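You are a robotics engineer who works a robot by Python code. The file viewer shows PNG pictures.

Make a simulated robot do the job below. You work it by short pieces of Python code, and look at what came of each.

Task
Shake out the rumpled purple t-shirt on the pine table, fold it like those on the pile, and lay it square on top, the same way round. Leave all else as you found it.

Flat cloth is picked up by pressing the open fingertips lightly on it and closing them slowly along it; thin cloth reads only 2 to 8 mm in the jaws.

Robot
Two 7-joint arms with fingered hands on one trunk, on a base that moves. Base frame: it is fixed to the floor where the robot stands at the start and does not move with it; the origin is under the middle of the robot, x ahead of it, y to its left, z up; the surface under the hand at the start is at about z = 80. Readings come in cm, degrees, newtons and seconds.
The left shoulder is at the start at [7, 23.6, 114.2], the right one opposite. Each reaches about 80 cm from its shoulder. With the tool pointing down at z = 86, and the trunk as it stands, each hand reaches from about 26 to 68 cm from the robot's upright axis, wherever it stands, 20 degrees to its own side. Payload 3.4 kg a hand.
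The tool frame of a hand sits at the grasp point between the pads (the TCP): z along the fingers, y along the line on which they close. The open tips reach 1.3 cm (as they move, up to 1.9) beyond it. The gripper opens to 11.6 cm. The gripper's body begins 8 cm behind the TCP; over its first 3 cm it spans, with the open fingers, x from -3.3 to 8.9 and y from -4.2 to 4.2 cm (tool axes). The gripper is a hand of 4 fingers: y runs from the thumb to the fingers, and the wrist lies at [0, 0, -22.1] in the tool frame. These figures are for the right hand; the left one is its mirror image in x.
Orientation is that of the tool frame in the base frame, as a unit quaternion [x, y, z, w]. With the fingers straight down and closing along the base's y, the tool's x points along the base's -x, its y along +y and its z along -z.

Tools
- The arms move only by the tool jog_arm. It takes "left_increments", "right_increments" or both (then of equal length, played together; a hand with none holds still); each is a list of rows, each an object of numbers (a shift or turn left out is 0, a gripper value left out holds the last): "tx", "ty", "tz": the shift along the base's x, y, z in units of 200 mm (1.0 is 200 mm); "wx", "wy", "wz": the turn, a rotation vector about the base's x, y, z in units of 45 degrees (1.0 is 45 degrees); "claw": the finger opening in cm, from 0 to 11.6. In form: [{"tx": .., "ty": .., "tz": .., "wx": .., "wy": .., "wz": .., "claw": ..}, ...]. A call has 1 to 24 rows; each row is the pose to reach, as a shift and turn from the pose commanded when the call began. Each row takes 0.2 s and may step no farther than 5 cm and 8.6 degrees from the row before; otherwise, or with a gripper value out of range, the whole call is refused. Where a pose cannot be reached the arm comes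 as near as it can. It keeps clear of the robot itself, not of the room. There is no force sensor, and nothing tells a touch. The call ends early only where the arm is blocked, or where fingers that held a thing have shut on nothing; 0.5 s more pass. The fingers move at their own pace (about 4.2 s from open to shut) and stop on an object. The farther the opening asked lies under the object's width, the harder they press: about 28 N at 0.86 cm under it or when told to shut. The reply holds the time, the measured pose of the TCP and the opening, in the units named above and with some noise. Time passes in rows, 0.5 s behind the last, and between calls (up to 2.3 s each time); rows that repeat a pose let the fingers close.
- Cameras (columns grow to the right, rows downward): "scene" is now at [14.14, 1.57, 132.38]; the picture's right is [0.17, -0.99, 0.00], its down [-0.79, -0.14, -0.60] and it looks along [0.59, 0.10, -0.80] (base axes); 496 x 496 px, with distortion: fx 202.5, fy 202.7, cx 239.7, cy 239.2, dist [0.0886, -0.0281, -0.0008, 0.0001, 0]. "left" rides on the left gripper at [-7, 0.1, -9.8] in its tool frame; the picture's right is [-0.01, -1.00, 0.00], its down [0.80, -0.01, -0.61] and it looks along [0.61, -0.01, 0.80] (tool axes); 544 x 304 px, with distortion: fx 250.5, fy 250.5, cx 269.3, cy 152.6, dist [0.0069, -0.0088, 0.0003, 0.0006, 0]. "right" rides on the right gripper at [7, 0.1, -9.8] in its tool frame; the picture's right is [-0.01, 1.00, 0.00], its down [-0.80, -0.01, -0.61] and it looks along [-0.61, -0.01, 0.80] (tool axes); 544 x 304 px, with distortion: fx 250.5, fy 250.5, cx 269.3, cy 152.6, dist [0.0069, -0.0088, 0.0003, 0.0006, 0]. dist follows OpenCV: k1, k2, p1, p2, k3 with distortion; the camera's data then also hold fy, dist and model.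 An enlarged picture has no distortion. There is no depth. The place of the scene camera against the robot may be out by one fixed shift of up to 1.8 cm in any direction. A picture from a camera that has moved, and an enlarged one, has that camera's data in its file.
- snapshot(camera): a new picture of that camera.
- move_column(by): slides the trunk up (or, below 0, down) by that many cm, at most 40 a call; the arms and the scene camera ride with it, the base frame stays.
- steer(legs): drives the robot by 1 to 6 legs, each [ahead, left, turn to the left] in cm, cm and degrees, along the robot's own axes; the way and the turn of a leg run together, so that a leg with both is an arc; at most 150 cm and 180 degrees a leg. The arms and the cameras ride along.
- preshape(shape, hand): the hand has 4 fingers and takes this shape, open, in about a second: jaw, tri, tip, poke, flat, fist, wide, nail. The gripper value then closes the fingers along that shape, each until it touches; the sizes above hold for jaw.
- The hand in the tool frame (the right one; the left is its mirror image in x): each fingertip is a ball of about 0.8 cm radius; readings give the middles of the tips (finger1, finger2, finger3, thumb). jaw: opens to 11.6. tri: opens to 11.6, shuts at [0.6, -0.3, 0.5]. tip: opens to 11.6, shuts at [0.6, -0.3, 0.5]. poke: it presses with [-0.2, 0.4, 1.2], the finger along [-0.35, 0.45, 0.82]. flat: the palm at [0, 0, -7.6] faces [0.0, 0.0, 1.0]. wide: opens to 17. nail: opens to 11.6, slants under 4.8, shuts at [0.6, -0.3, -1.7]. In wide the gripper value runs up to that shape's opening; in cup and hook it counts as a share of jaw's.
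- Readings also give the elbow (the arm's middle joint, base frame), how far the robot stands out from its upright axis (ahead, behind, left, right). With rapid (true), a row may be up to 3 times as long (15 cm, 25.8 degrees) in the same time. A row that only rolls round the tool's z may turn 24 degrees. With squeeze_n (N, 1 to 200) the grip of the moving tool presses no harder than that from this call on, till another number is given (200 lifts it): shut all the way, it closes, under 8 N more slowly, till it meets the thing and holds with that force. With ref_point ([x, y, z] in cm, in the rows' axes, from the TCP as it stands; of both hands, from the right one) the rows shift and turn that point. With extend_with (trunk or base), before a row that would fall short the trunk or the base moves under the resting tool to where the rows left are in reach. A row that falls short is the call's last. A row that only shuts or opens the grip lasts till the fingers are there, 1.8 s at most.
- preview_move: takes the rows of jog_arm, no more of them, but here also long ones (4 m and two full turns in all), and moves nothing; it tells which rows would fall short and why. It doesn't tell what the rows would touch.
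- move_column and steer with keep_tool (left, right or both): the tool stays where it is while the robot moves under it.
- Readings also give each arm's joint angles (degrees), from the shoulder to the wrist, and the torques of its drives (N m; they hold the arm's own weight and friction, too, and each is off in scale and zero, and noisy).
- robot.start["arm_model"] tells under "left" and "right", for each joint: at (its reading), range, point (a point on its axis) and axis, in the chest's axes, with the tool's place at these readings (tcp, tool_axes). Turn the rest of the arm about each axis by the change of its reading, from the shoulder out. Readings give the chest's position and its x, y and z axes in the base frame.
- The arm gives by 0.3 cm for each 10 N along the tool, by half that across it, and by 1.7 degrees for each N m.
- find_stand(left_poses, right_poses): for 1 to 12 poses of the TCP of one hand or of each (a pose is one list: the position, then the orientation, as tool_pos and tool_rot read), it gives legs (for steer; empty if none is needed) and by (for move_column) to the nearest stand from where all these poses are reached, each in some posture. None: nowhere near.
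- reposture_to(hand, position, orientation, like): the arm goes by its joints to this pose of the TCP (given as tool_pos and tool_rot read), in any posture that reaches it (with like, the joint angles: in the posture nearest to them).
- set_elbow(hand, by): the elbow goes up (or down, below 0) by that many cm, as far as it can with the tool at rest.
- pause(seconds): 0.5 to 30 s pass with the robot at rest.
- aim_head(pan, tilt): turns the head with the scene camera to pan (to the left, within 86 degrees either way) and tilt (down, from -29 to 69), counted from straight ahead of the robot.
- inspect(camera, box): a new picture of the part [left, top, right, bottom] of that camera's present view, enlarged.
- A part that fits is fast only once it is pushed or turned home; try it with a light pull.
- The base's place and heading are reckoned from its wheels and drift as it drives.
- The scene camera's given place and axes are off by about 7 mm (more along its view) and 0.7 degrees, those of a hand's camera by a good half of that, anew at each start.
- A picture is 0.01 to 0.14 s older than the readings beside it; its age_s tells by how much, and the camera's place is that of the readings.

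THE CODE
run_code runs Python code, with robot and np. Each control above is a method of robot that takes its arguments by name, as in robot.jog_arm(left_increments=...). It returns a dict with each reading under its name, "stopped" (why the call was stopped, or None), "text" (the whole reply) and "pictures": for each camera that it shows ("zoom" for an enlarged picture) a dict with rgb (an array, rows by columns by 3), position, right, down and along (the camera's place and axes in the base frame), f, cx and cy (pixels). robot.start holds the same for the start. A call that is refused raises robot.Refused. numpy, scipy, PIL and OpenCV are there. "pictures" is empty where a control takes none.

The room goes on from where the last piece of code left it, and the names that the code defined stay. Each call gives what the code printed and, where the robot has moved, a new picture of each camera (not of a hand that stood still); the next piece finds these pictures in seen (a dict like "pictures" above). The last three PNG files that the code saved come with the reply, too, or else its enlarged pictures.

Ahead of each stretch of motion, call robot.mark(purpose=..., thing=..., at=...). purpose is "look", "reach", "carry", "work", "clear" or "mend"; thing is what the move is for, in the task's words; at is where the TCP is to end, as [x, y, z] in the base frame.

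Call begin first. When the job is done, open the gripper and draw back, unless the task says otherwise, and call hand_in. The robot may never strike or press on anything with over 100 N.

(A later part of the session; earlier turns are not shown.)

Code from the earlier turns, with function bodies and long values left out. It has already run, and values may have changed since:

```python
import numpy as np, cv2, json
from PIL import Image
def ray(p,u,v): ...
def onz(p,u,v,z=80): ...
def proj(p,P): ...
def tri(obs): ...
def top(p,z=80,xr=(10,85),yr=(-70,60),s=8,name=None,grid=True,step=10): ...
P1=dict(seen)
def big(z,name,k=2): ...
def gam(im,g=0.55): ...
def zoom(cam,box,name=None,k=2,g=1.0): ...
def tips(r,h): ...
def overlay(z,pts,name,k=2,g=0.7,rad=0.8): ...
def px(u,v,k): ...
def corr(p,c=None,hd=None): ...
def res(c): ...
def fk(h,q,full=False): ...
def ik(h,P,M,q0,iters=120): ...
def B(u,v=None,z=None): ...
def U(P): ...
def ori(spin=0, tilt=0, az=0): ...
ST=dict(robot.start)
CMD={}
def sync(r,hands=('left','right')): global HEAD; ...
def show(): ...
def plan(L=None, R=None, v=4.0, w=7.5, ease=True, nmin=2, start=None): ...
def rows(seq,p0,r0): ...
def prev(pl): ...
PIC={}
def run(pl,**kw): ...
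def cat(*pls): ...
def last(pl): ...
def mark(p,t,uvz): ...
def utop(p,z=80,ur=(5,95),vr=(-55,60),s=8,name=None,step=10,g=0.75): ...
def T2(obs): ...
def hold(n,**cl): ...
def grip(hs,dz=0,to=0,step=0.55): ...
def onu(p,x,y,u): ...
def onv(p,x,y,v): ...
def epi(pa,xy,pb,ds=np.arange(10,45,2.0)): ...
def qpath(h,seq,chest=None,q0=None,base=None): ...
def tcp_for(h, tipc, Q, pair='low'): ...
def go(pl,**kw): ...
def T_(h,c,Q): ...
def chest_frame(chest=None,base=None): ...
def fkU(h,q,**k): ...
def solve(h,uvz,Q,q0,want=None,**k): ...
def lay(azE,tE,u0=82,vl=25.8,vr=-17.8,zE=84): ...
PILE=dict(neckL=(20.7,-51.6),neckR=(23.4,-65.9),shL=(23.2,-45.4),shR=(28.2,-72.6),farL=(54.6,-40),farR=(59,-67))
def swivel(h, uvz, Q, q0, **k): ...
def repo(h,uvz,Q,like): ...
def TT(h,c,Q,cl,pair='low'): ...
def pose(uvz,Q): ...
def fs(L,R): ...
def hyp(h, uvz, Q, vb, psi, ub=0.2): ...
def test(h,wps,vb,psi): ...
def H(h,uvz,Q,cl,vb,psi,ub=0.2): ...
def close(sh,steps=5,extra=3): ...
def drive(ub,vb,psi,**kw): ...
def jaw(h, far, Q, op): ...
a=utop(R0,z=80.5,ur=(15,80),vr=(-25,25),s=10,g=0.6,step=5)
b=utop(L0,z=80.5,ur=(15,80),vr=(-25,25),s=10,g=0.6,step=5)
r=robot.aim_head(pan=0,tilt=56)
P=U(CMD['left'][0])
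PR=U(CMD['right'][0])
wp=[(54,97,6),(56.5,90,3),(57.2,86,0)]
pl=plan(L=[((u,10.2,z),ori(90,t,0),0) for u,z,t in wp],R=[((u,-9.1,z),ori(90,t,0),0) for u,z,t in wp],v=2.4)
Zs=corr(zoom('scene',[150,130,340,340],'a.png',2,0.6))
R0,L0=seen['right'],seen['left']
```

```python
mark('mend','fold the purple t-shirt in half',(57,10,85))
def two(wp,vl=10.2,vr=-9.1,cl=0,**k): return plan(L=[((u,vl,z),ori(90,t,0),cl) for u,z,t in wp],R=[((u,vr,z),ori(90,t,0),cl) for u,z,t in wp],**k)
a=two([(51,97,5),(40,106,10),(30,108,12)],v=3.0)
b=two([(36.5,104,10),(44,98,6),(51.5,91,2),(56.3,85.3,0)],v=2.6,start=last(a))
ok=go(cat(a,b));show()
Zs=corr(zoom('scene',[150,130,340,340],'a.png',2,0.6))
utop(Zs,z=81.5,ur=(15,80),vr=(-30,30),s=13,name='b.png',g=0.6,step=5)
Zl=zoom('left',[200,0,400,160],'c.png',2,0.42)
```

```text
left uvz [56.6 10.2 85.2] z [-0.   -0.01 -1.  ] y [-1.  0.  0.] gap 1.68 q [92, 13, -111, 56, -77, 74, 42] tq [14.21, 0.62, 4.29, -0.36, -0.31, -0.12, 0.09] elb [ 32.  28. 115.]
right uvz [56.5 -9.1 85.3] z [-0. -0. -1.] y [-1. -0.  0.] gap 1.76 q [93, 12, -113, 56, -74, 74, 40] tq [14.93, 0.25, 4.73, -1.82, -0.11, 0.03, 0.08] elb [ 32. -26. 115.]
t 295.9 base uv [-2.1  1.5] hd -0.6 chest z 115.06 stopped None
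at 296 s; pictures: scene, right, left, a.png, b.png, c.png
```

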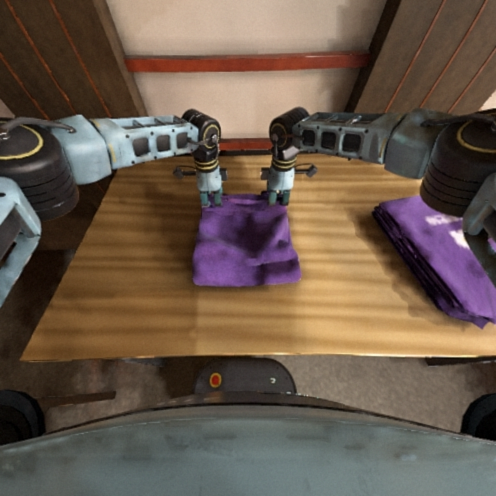

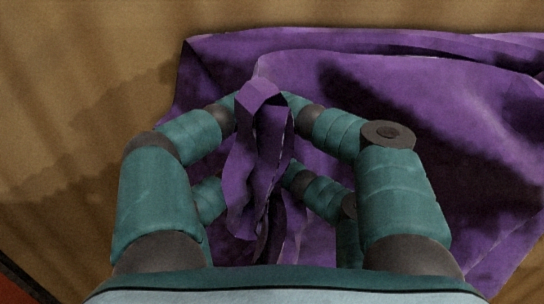

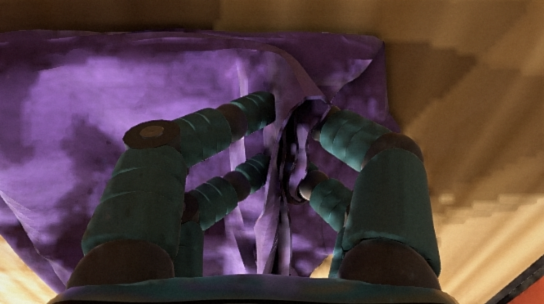

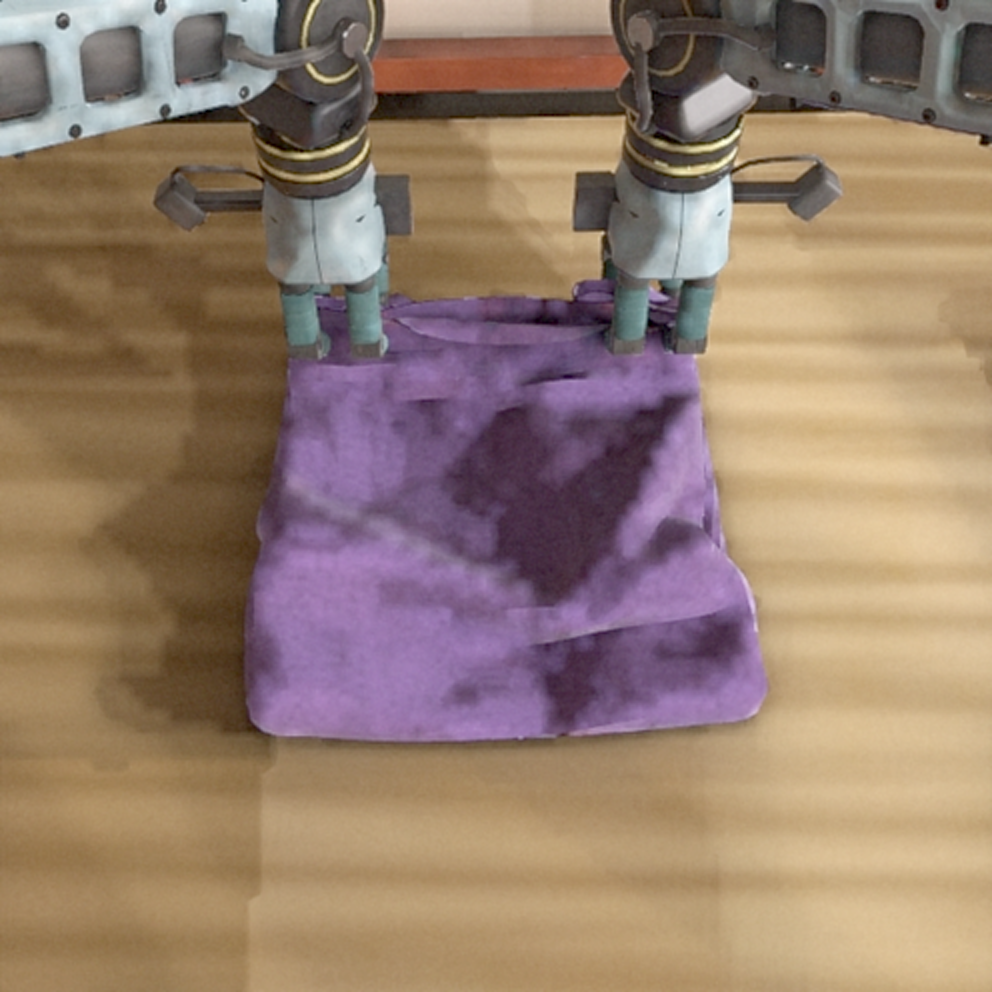

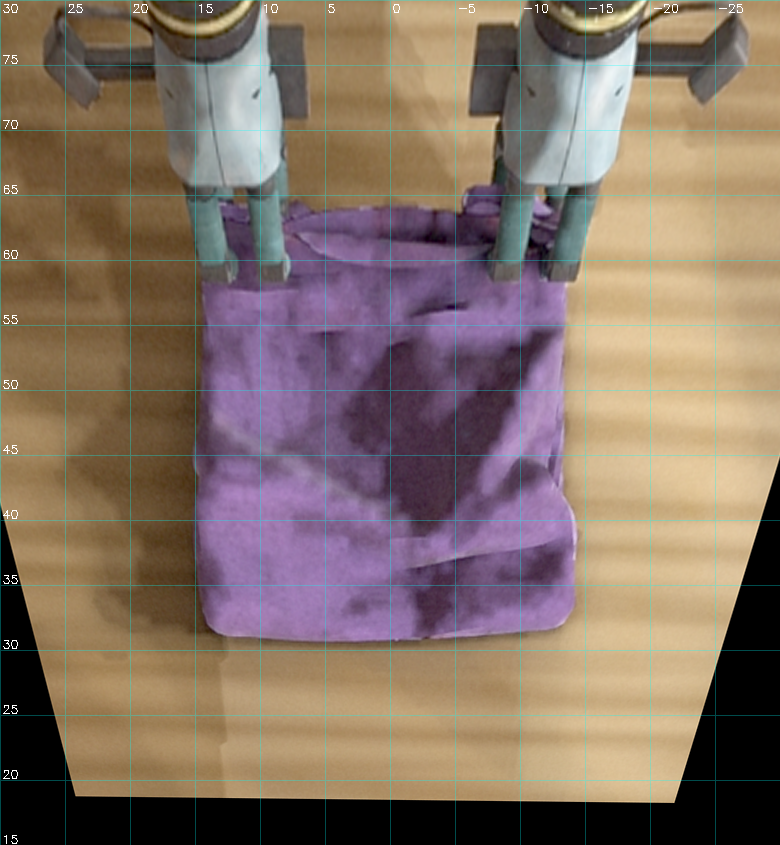

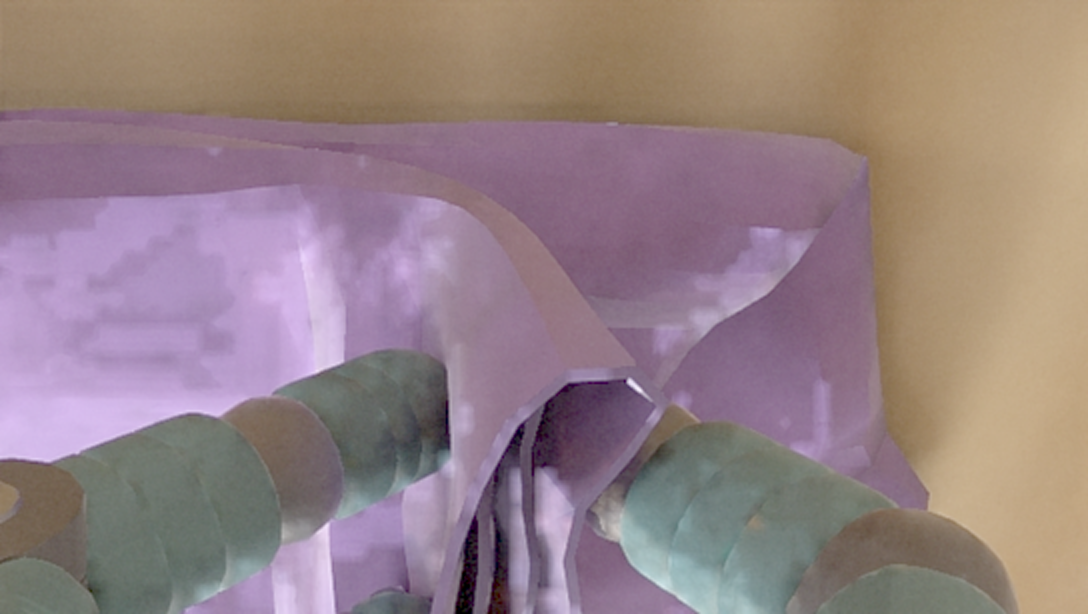

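```python
mark('work','fold the purple t-shirt in half',(58.5,10,84.6))
a=two([(58.3,84.8,0)],v=0.8)
ok=go(a)
Zs=corr(zoom('scene',[150,130,340,340],None))
i1=utop(Zs,z=81.5,ur=(25,75),vr=(-20,20),s=12,g=0.6,step=5)
mark('clear','purple t-shirt',(60,10,92))
b=two([(60.0,85.0,3)],cl=5,v=0.25,ease=False)
c=two([(61.8,85.8,6),(61.5,89,6),(56,94,3)],cl=5,v=1.8,start=last(b))
ok=go(cat(b,c));show()
Zs=corr(zoom('scene',[150,130,340,340],'a.png',2,0.6))
i2=utop(Zs,z=81.5,ur=(25,75),vr=(-20,20),s=12,g=0.6,step=5)
Image.fromarray(np.hstack([i1,i2])).save('b.png')
```

```text
left uvz [56.2 10.3 93.9] z [ 0.05  0.   -1.  ] y [-1.   -0.   -0.05] gap 4.96 q [103, 17, -110, 65, -74, 79, 46] tq [14.28, 0.36, 5.06, -1.3, -0.2, -0.01, 0.08] elb [ 32.  30. 120.]
right uvz [56.3 -9.1 94. ] z [ 0.05  0.   -1.  ] y [-1.    0.   -0.05] gap 4.98 q [103, 17, -110, 65, -74, 79, 44] tq [13.66, 0.47, 5.3, -1.86, -0.07, -0.04, 0.09] elb [ 31. -28. 120.]
t 302.3 base uv [-2.1  1.5] hd -0.6 chest z 115.02 stopped None
at 302 s; pictures: scene, right, left, a.png, b.png
```

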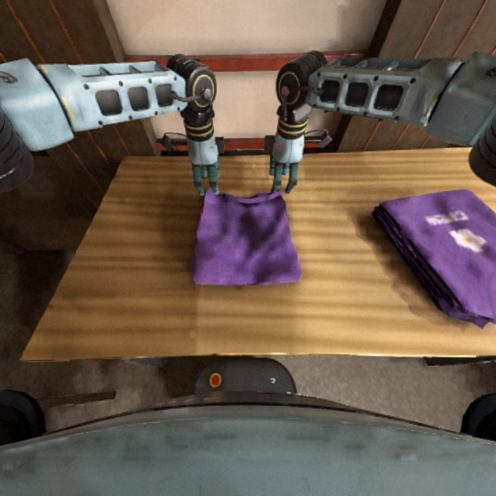

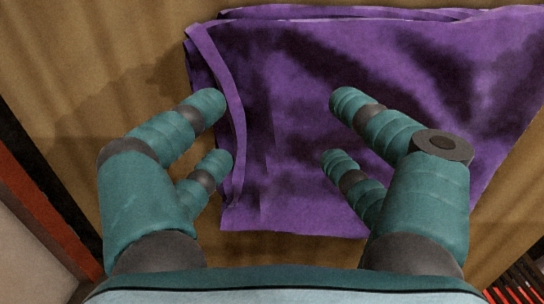

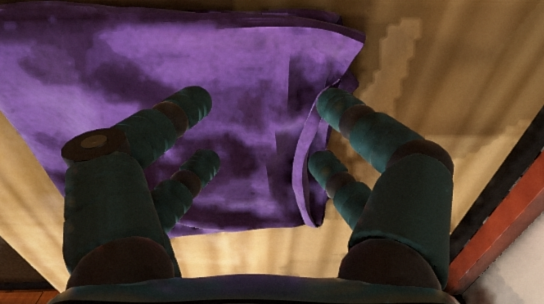

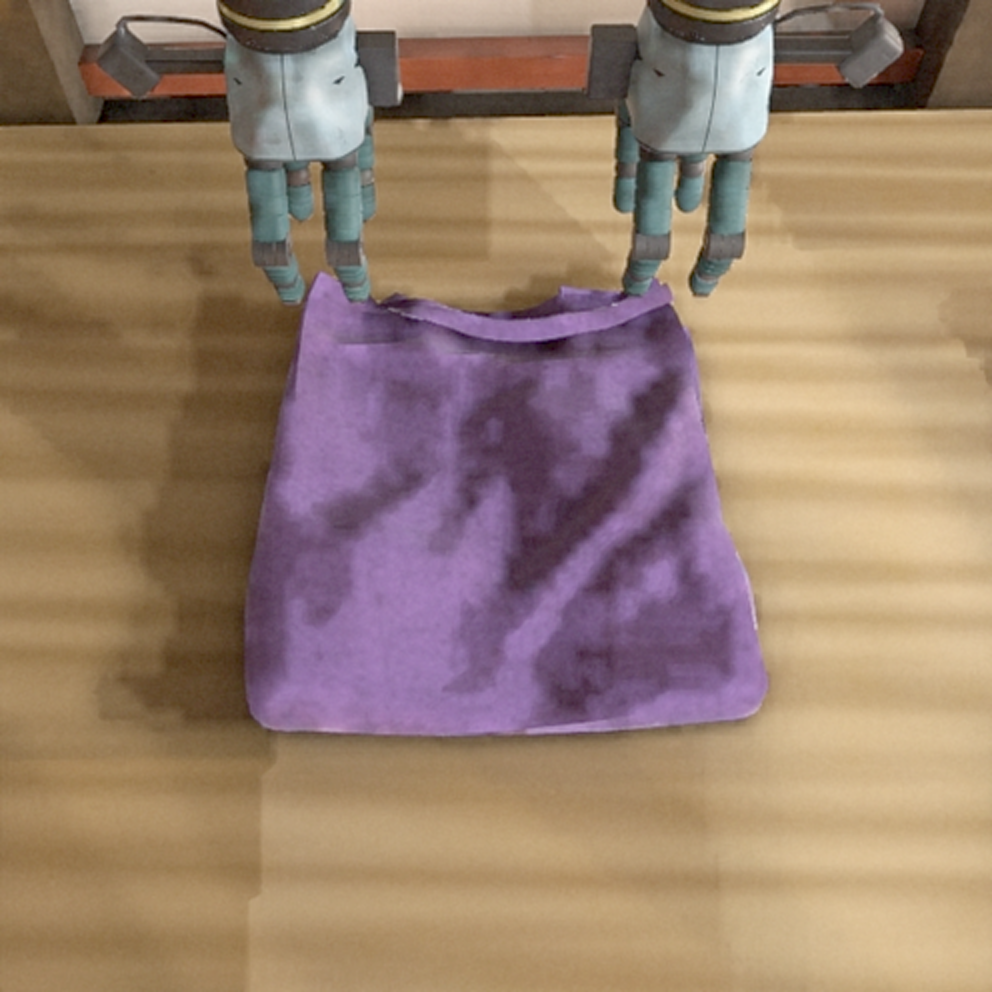

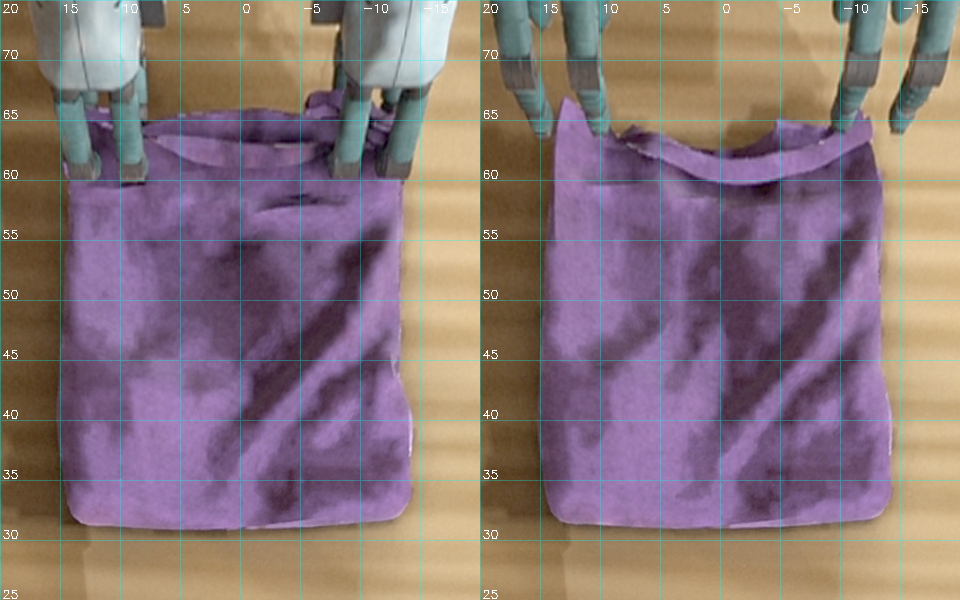

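```python
print('leg foot',U(onz(corr(P1['scene'],hd=0),312,277,0)).round(0))
import glob,os
print(sorted(glob.glob('*'))[-12:])
utop(corr(P1['scene'],hd=0),z=0,ur=(-40,120),vr=(-220,0),s=4,name='c.png',step=20,g=0.6)
mark('reach','folded purple t-shirt',(32.7,10.3,81.6))
pl=two([(42,92,0),(33,88,0)],vl=10.3,vr=-9.6,cl=5.2,v=3.5)
ok=go(pl);show()
R0,L0=PIC['right'],PIC['left']
a=utop(R0,z=81.5,ur=(22,48),vr=(-18,18),s=14,g=0.6,step=2);b=utop(L0,z=81.5,ur=(22,48),vr=(-18,18),s=14,g=0.6,step=2)
Image.fromarray(np.hstack([b,a])).save('a.png')
```

```text
leg foot [ 19. -97.   0.]
['a.png', 'b.png', 'c.png', 'd.png', 'now.json', 'pics', 'printed.txt']
left uvz [33.2 10.3 87.9] z [ 0.  0. -1.] y [-1.  0.  0.] gap 5.1 q [108, 35, -117, 125, -87, 68, 86] tq [9.31, -0.08, 4.98, -0.15, -0.26, -0.05, 0.04] elb [ 28.  38. 121.]
right uvz [33.2 -9.6 88. ] z [ 0.  0. -1.] y [-1.  0. -0.] gap 5.12 q [110, 37, -120, 126, -87, 67, 84] tq [9.46, -0.72, 5.56, -1.04, 0.05, 0.09, 0.06] elb [ 27. -37. 122.]
t 305.3 base uv [-2.1  1.5] hd -0.6 chest z 115.11 stopped None
Traceback (most recent call last):
  File "code99", line 8, in <module>
    R0,L0=PIC['right'],PIC['left']
          ~~~^^^^^^^^^
KeyError: 'right'
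at 305 s; pictures: scene, right, left, c.png
```

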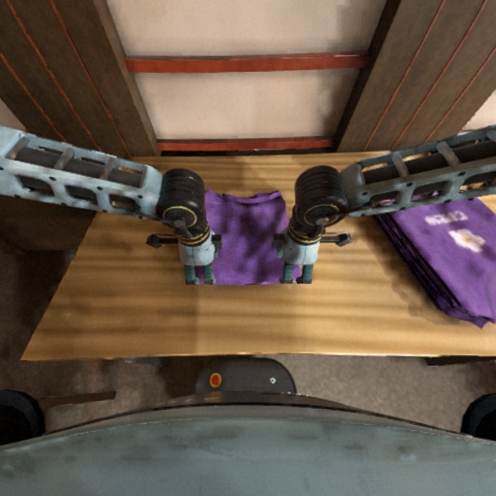

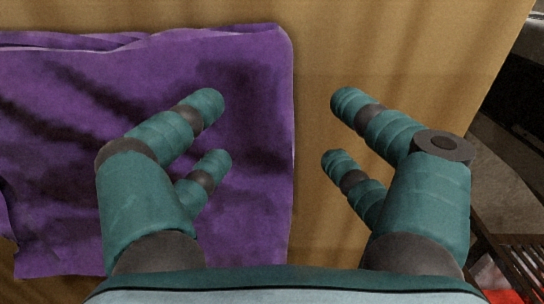

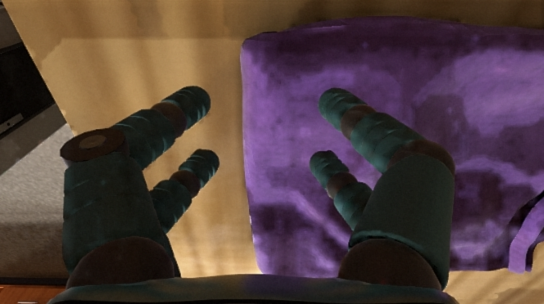

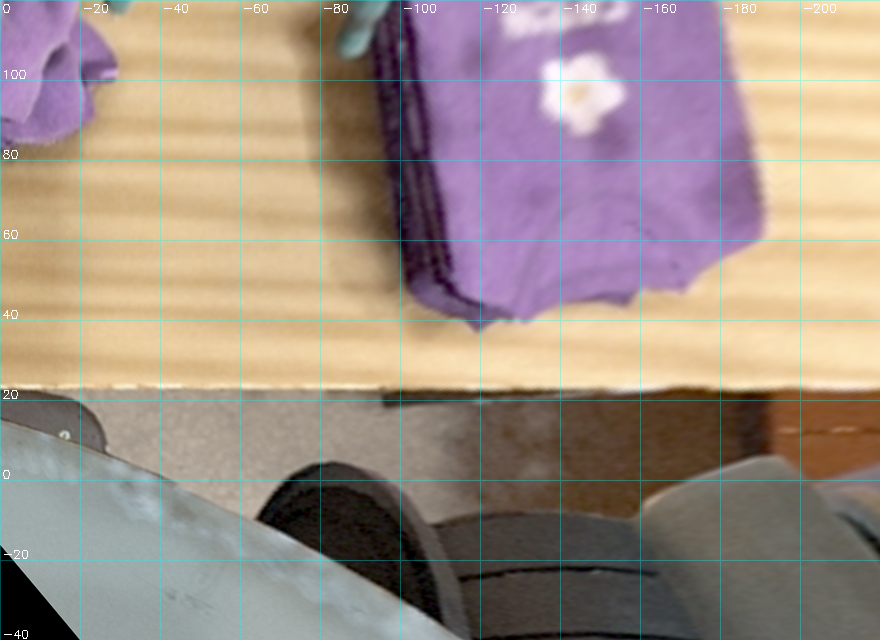

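```python
show()
print(seen.keys())
```

```text
left uvz [33.2 10.3 87.9] z [ 0.  0. -1.] y [-1.  0.  0.] gap 5.1 q [108, 35, -117, 125, -87, 68, 86] tq [9.31, -0.08, 4.98, -0.15, -0.26, -0.05, 0.04] elb [ 28.  38. 121.]
right uvz [33.2 -9.6 88. ] z [ 0.  0. -1.] y [-1.  0. -0.] gap 5.12 q [110, 37, -120, 126, -87, 67, 84] tq [9.46, -0.72, 5.56, -1.04, 0.05, 0.09, 0.06] elb [ 27. -37. 122.]
t 305.3 base uv [-2.1  1.5] hd -0.6 chest z 115.11 stopped None
dict_keys(['scene', 'right', 'left'])
at 305 s; pictures: none, as the robot has not moved
```

```python
zs=zoom('scene',[0,0,496,496],'s0.png',2,0.8)
zl=zoom('left',[0,0,544,304],'l0.png',2,0.7)
zr=zoom('right',[0,0,544,304],'r0.png',2,0.7)
print(tips(ST,'left').shape)
for h in('left','right'): print(h,np.array([U(t) for t in tips(ST,h)]).round(1))
```

```text
(4, 3)
left [[29.9 12.3 87.4]
 [29.9  8.5 87.4]
 [36.5  8.4 87.4]
 [36.6 12.3 87.5]]
right [[ 29.7 -11.4  87.5]
 [ 29.9  -7.6  87.5]
 [ 36.5  -7.8  87.5]
 [ 36.6 -11.4  87.6]]
at 305 s; pictures: s0.png, l0.png, r0.png
```

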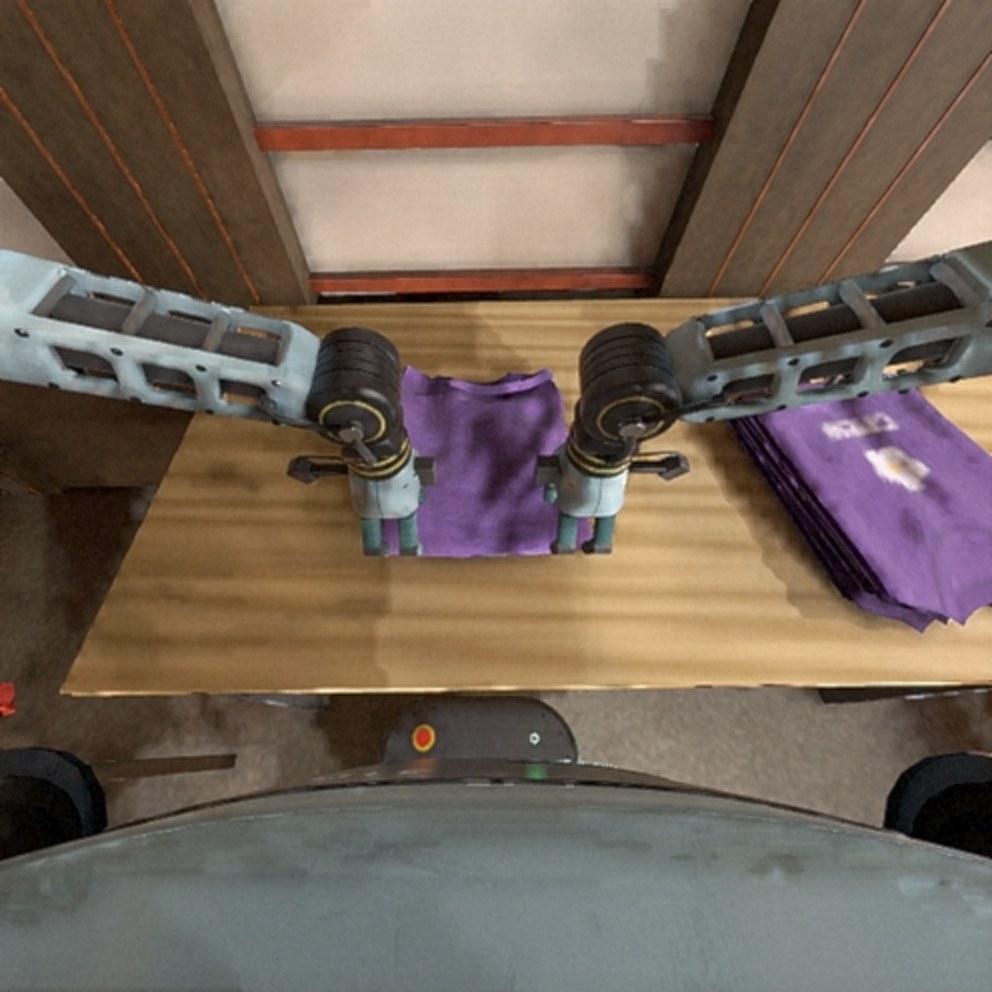

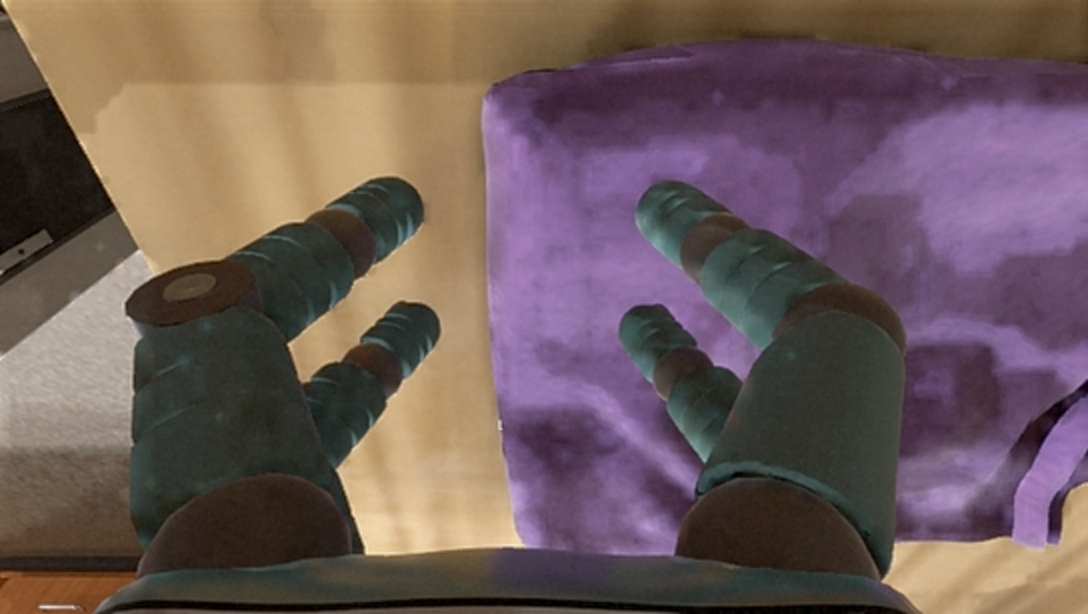

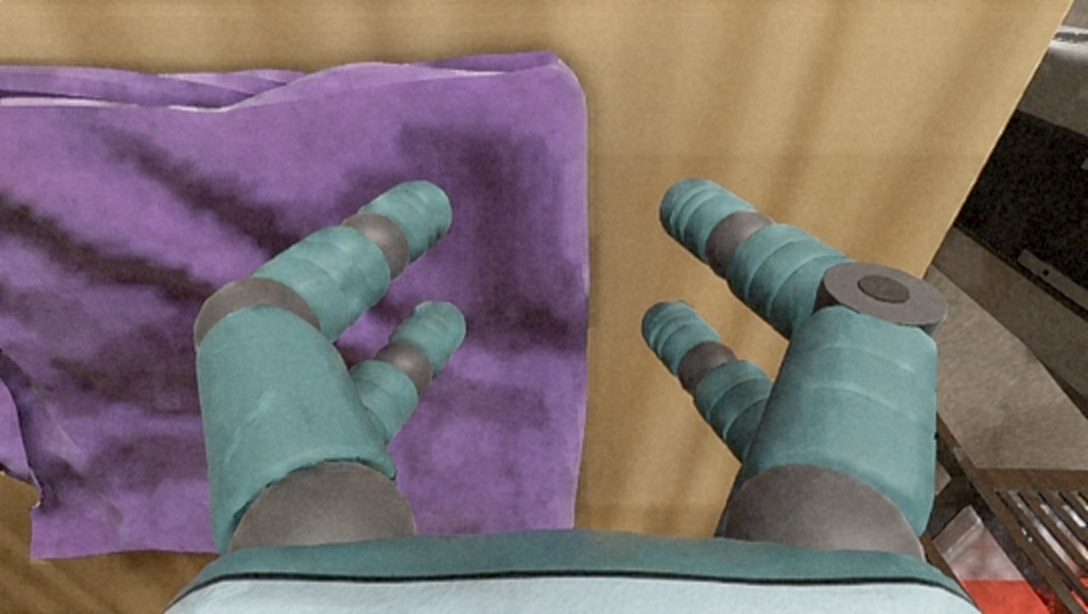

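```python
a=utop(zl,80.8,(22,52),(-18,22),14,None,5,0.7)
b=utop(zr,80.8,(22,52),(-18,22),14,None,5,0.7)
Image.fromarray(np.hstack([a,b])).save('h.png')
z2=zoom('scene',[330,150,496,330],'p.png',2,0.8)
utop(corr(zs),85.7,(10,70),(-80,25),8,'t.png',10,0.8)
print(PILE)
```

```text
{'neckL': (20.7, -51.6), 'neckR': (23.4, -65.9), 'shL': (23.2, -45.4), 'shR': (28.2, -72.6), 'farL': (54.6, -40), 'farR': (59, -67)}
at 305 s; pictures: h.png, p.png, t.png
```

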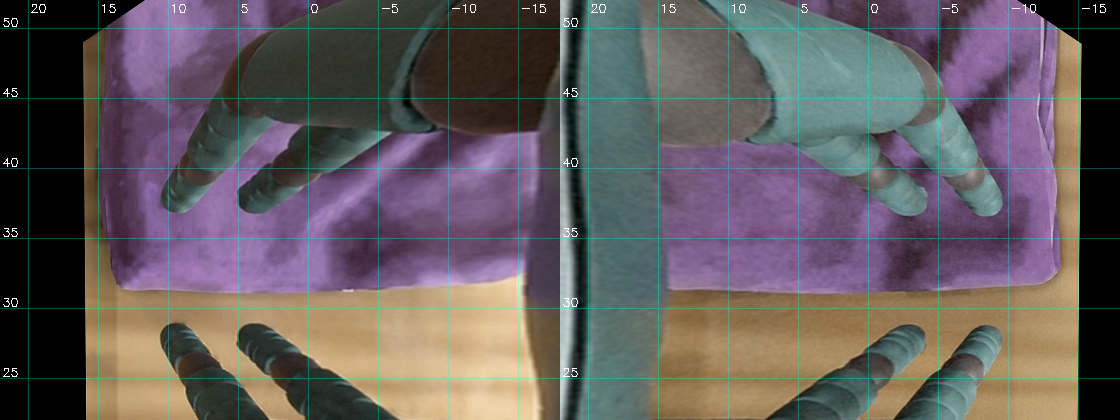

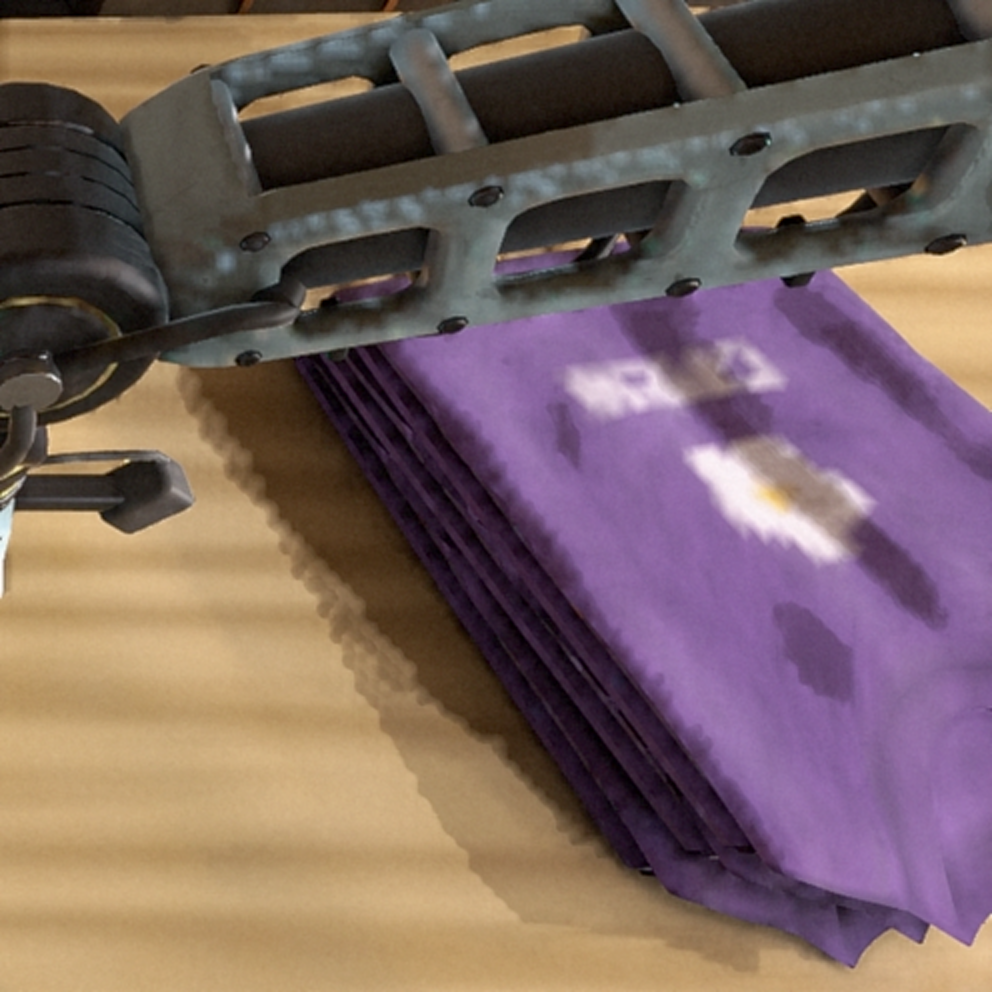

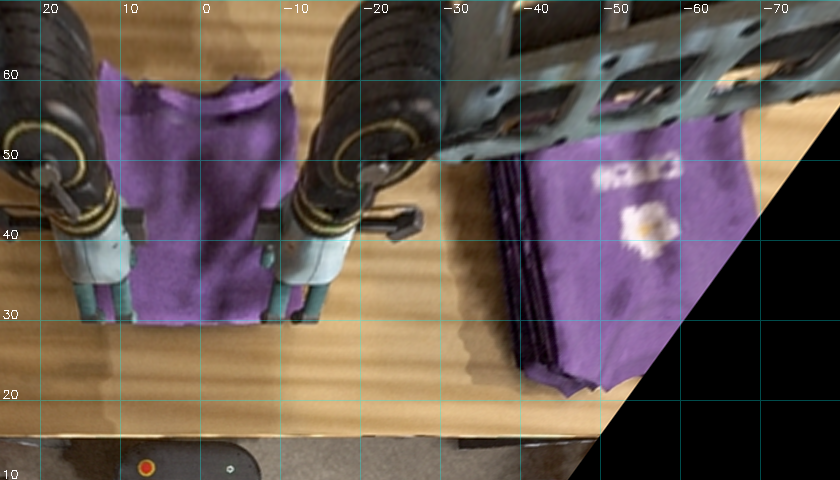

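```python
mark('reach','folded t-shirt',(33.0,-9.6,81.7))
pl=two([(33.0,81.7,0)],vl=10.3,vr=-9.6,cl=5.2,v=2.0)
print(go(pl));show()
for h in('left','right'): print(h,np.array([U(t) for t in tips(ST,h)]).round(2))
zl=zoom('left',[0,0,544,304],'l0.png',2,0.7)
zr=zoom('right',[0,0,544,304],'r0.png',2,0.7)
```

```text
True
left uvz [33.2 10.3 82. ] z [ 0.01 -0.   -1.  ] y [-1.   -0.   -0.01] gap 5.18 q [101, 32, -122, 122, -97, 63, 89] tq [6.67, -0.65, 1.6, 1.62, 0.25, -0.43, 0.04] elb [ 29.  37. 118.]
right uvz [33.2 -9.6 82. ] z [ 0.01  0.   -1.  ] y [-1.    0.   -0.01] gap 5.18 q [104, 34, -125, 122, -96, 61, 87] tq [6.63, -0.38, 1.92, 0.2, 0.41, 0.01, 0.1] elb [ 28. -36. 119.]
t 306.9 base uv [-2.1  1.5] hd -0.6 chest z 115.21 stopped None
left [[29.91 12.3  81.46]
 [29.89  8.45 81.45]
 [36.61  8.4  81.67]
 [36.61 12.24 81.61]]
right [[ 29.7  -11.42  81.53]
 [ 29.9   -7.6   81.56]
 [ 36.61  -7.65  81.64]
 [ 36.55 -11.35  81.71]]
at 308 s; pictures: scene, right, left, l0.png, r0.png
```

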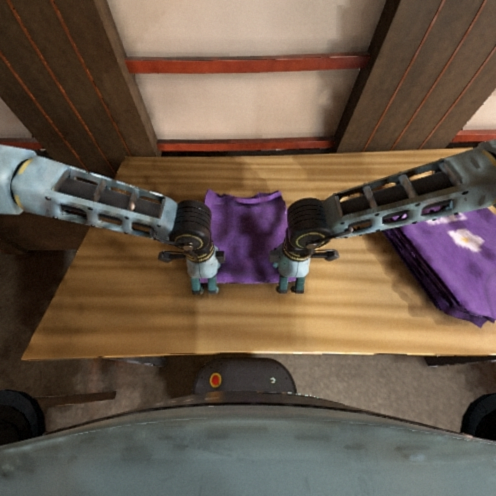

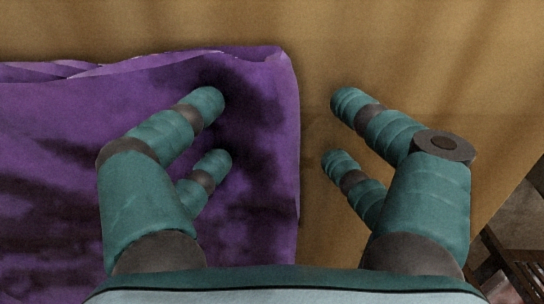

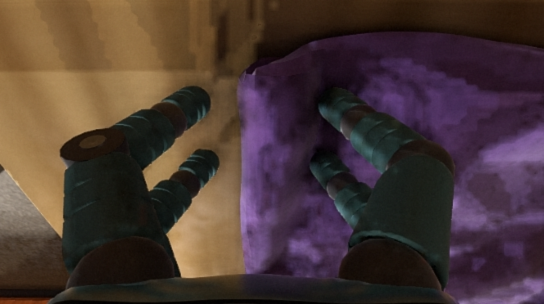

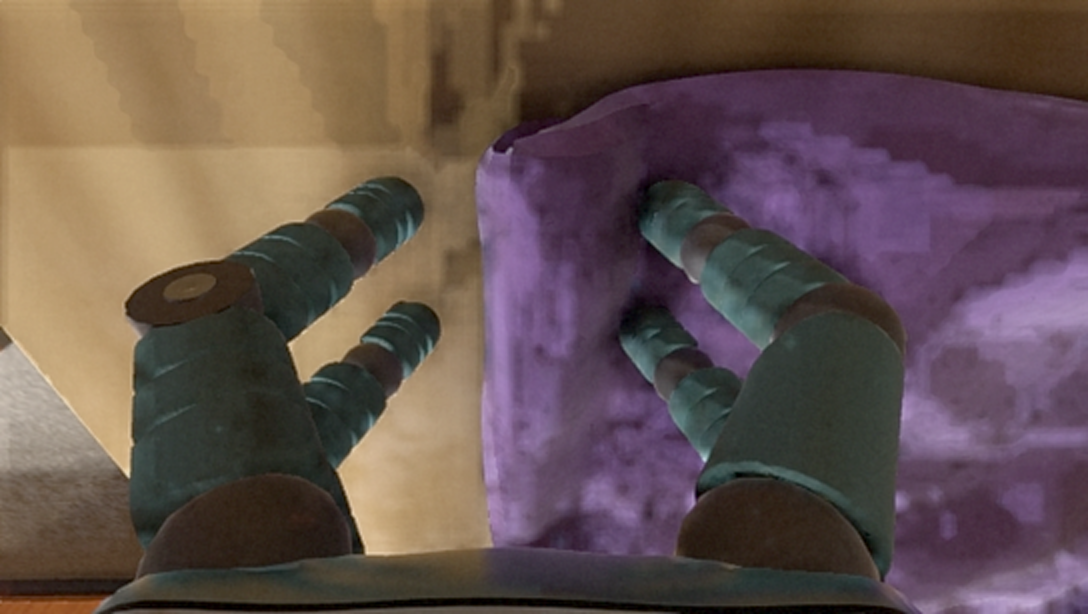

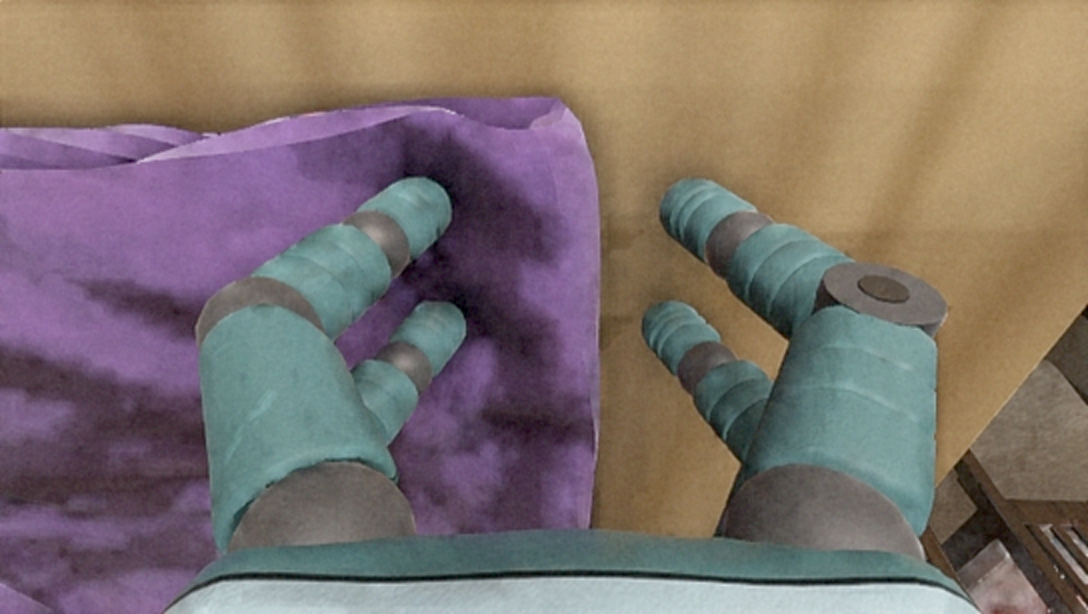

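```python
mark('reach','folded t-shirt',(35.2,-9.6,81.6))
ops=[5.2,5.0,4.5,4.0,3.5,3.0,2.5,2.0,1.5,1.0,0.5,0,0,0]
tl=[2.5,4.8,5.3,5.8,6.5,7.2,8,9,10,11,12,12,12,12]
pl={}
for h,v in(('left',10.3),('right',-9.6)):
    s=[]
    for o,t in zip(ops,tl):
        p,Q,_=jaw(h,(36.4,v,81.3),ori(90,t,0),max(o,0.9))
        s.append((B(p),Q,o))
    pl[h]=s
print([U(x[0]).round(2).tolist() for x in pl['left']])
print(go(pl));show()
for h in('left','right'): print(h,np.array([U(t) for t in tips(ST,h)]).round(2))
zl=zoom('left',[0,0,544,304],'l0.png',2,0.7)
zr=zoom('right',[0,0,544,304],'r0.png',2,0.7)
zs=zoom('scene',[150,150,350,350],'s0.png',2,0.7)
```

```text
[[32.98, 10.3, 81.6], [33.07, 10.3, 81.47], [33.32, 10.3, 81.47], [33.57, 10.3, 81.46], [33.82, 10.3, 81.46], [34.06, 10.3, 81.46], [34.31, 10.3, 81.46], [34.55, 10.3, 81.46], [34.8, 10.3, 81.47], [35.04, 10.3, 81.49], [35.08, 10.3, 81.48], [35.08, 10.3, 81.48], [35.08, 10.3, 81.48], [35.08, 10.3, 81.48]]
True
left uvz [35.1 10.3 81.7] z [ 0.21 -0.   -0.98] y [-0.98  0.   -0.21] gap 1.85 q [102, 31, -125, 126, -112, 62, 101] tq [7.94, 1.31, 1.84, -0.34, -0.48, 0.21, 0.03] elb [ 30.  37. 119.]
right uvz [35.1 -9.6 81.7] z [ 0.21 -0.   -0.98] y [-0.98 -0.   -0.21] gap 1.71 q [104, 33, -128, 127, -113, 60, 99] tq [8.05, -0.59, 3.66, -1.19, -0.26, 0.11, 0.06] elb [ 28. -36. 119.]
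t 310.9 base uv [-2.1  1.5] hd -0.6 chest z 115.17 stopped None
left [[34.34 12.23 81.4 ]
 [34.37  8.38 81.34]
 [36.17  8.35 81.73]
 [36.35 12.07 81.79]]
right [[ 34.43 -11.45  81.45]
 [ 34.13  -7.73  81.29]
 [ 36.1   -7.68  81.72]
 [ 36.35 -11.43  81.79]]
at 312 s; pictures: scene, right, left, l0.png, r0.png, s0.png
```

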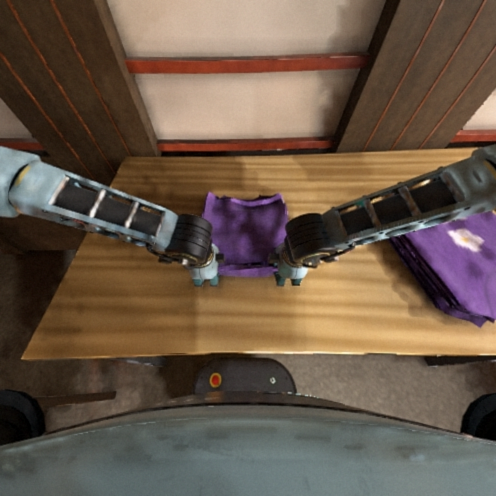

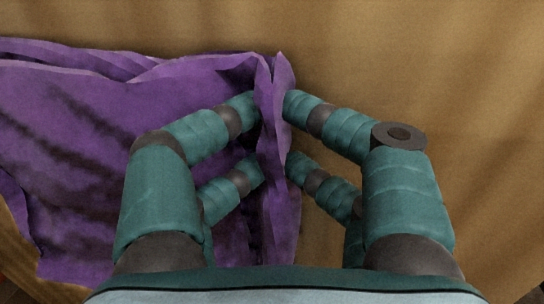

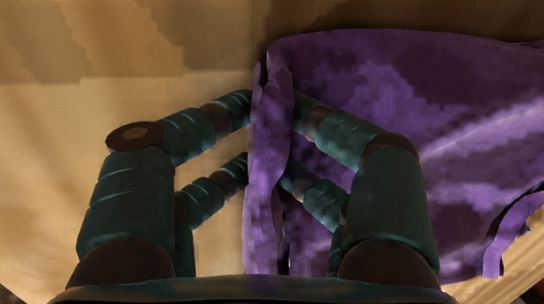

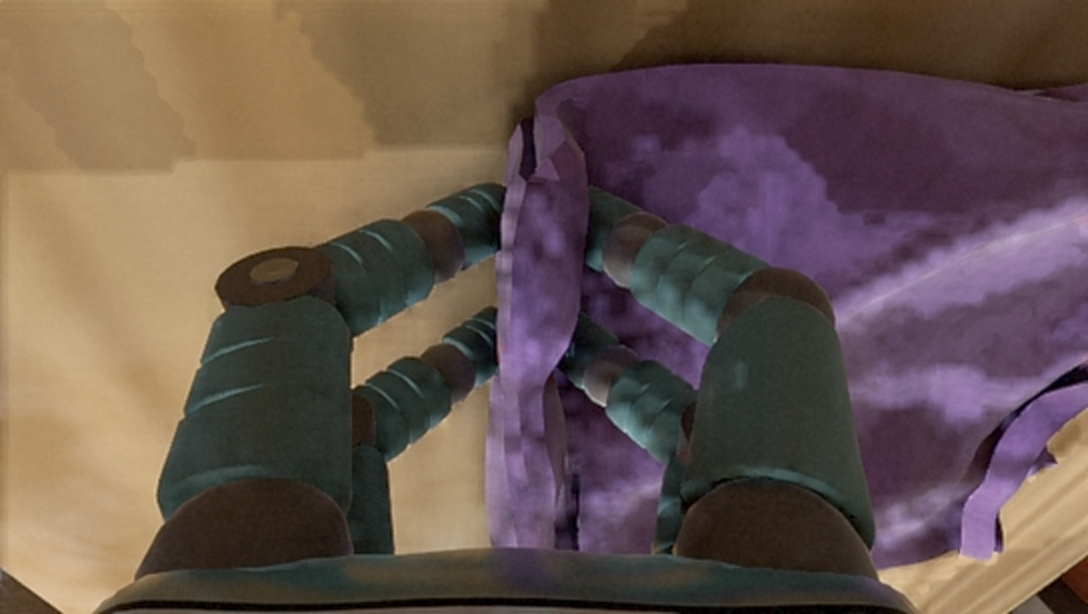

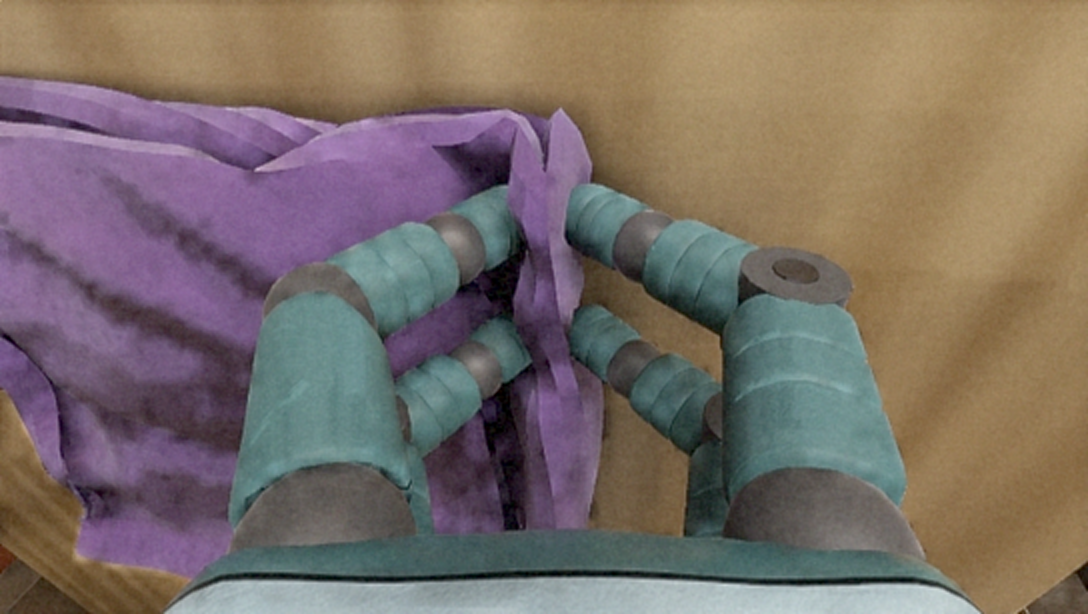

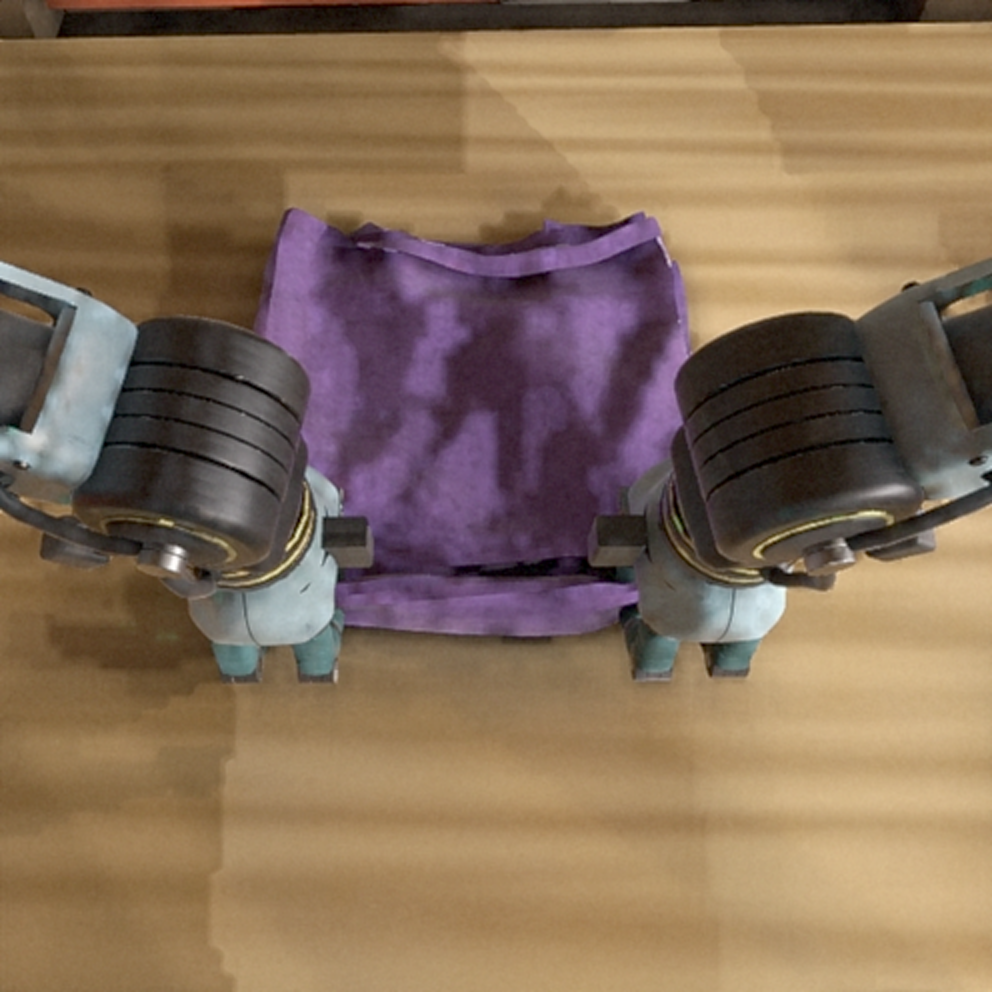

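```python
pl=two([(35.6,86,10),(38,97,4),(39.5,108,0)],vl=10.3,vr=-9.6,v=3.0)
prev(pl)
pl2=two([(35.6,86,10),(38,97,4),(39.5,108,0),(39,119,0)],vl=10.3,vr=-9.6,v=3.0)
prev(pl2)
print(ST.keys())
print(ST['robot x, y, heading'], [ (k,ST[k]) for k in ST if 'stand' in k or 'out' in k])
```

```text
11 rows; every row is in reach
left fingertips at the last pose, as now bent (base frame): [[36.0, 18.9, 107.7], [36.7, 15.2, 107.7], [38.6, 15.5, 107.7], [38.1, 19.2, 107.7]]
right fingertips at the last pose, as now bent (base frame): [[40.4, -4.4, 107.8], [39.5, -0.7, 107.7], [41.4, -0.4, 107.7], [42.3, -4.0, 107.7]]
15 rows; every row is in reach
left fingertips at the last pose, as now bent (base frame): [[35.5, 18.9, 118.7], [36.2, 15.1, 118.7], [38.1, 15.5, 118.7], [37.6, 19.1, 118.7]]
right fingertips at the last pose, as now bent (base frame): [[39.9, -4.5, 118.8], [39.0, -0.8, 118.7], [40.9, -0.4, 118.7], [41.8, -4.1, 118.7]]
dict_keys(['stopped', 'text', 'time_s', 'left_tool_pos', 'left_tool_rot', 'left_finger_gap', 'left_shape', 'left_fingertips', 'left_joint angles', 'left_joint torques', 'left_elbow', 'right_tool_pos', 'right_tool_rot', 'right_finger_gap', 'right_shape', 'right_fingertips', 'right_joint angles', 'right_joint torques', 'right_elbow', 'trunk travel left (down, up)', 'robot x, y, heading', 'stands out', 'chest position', 'chest axes', 'head pan, tilt', 'pictures', 'arm_model', "right joints allow a turn about the tool's z of", "left joints allow a turn about the tool's z of", 'left hand out of reach, approached as far as the arm can', 'right hand out of reach, approached as far as the arm can', 'stopped in row 6 (left hand)'])
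[-2.3, 1.13, 9.6] [('stands out', [42.0, 26.0, 43.0, 44.0]), ("right joints allow a turn about the tool's z of", [80.0, -280.0]), ("left joints allow a turn about the tool's z of", [280.0, -80.0]), ('left hand out of reach, approached as far as the arm can', 'row 1'), ('right hand out of reach, approached as far as the arm can', 'row 1')]
at 312 s; pictures: scene
```

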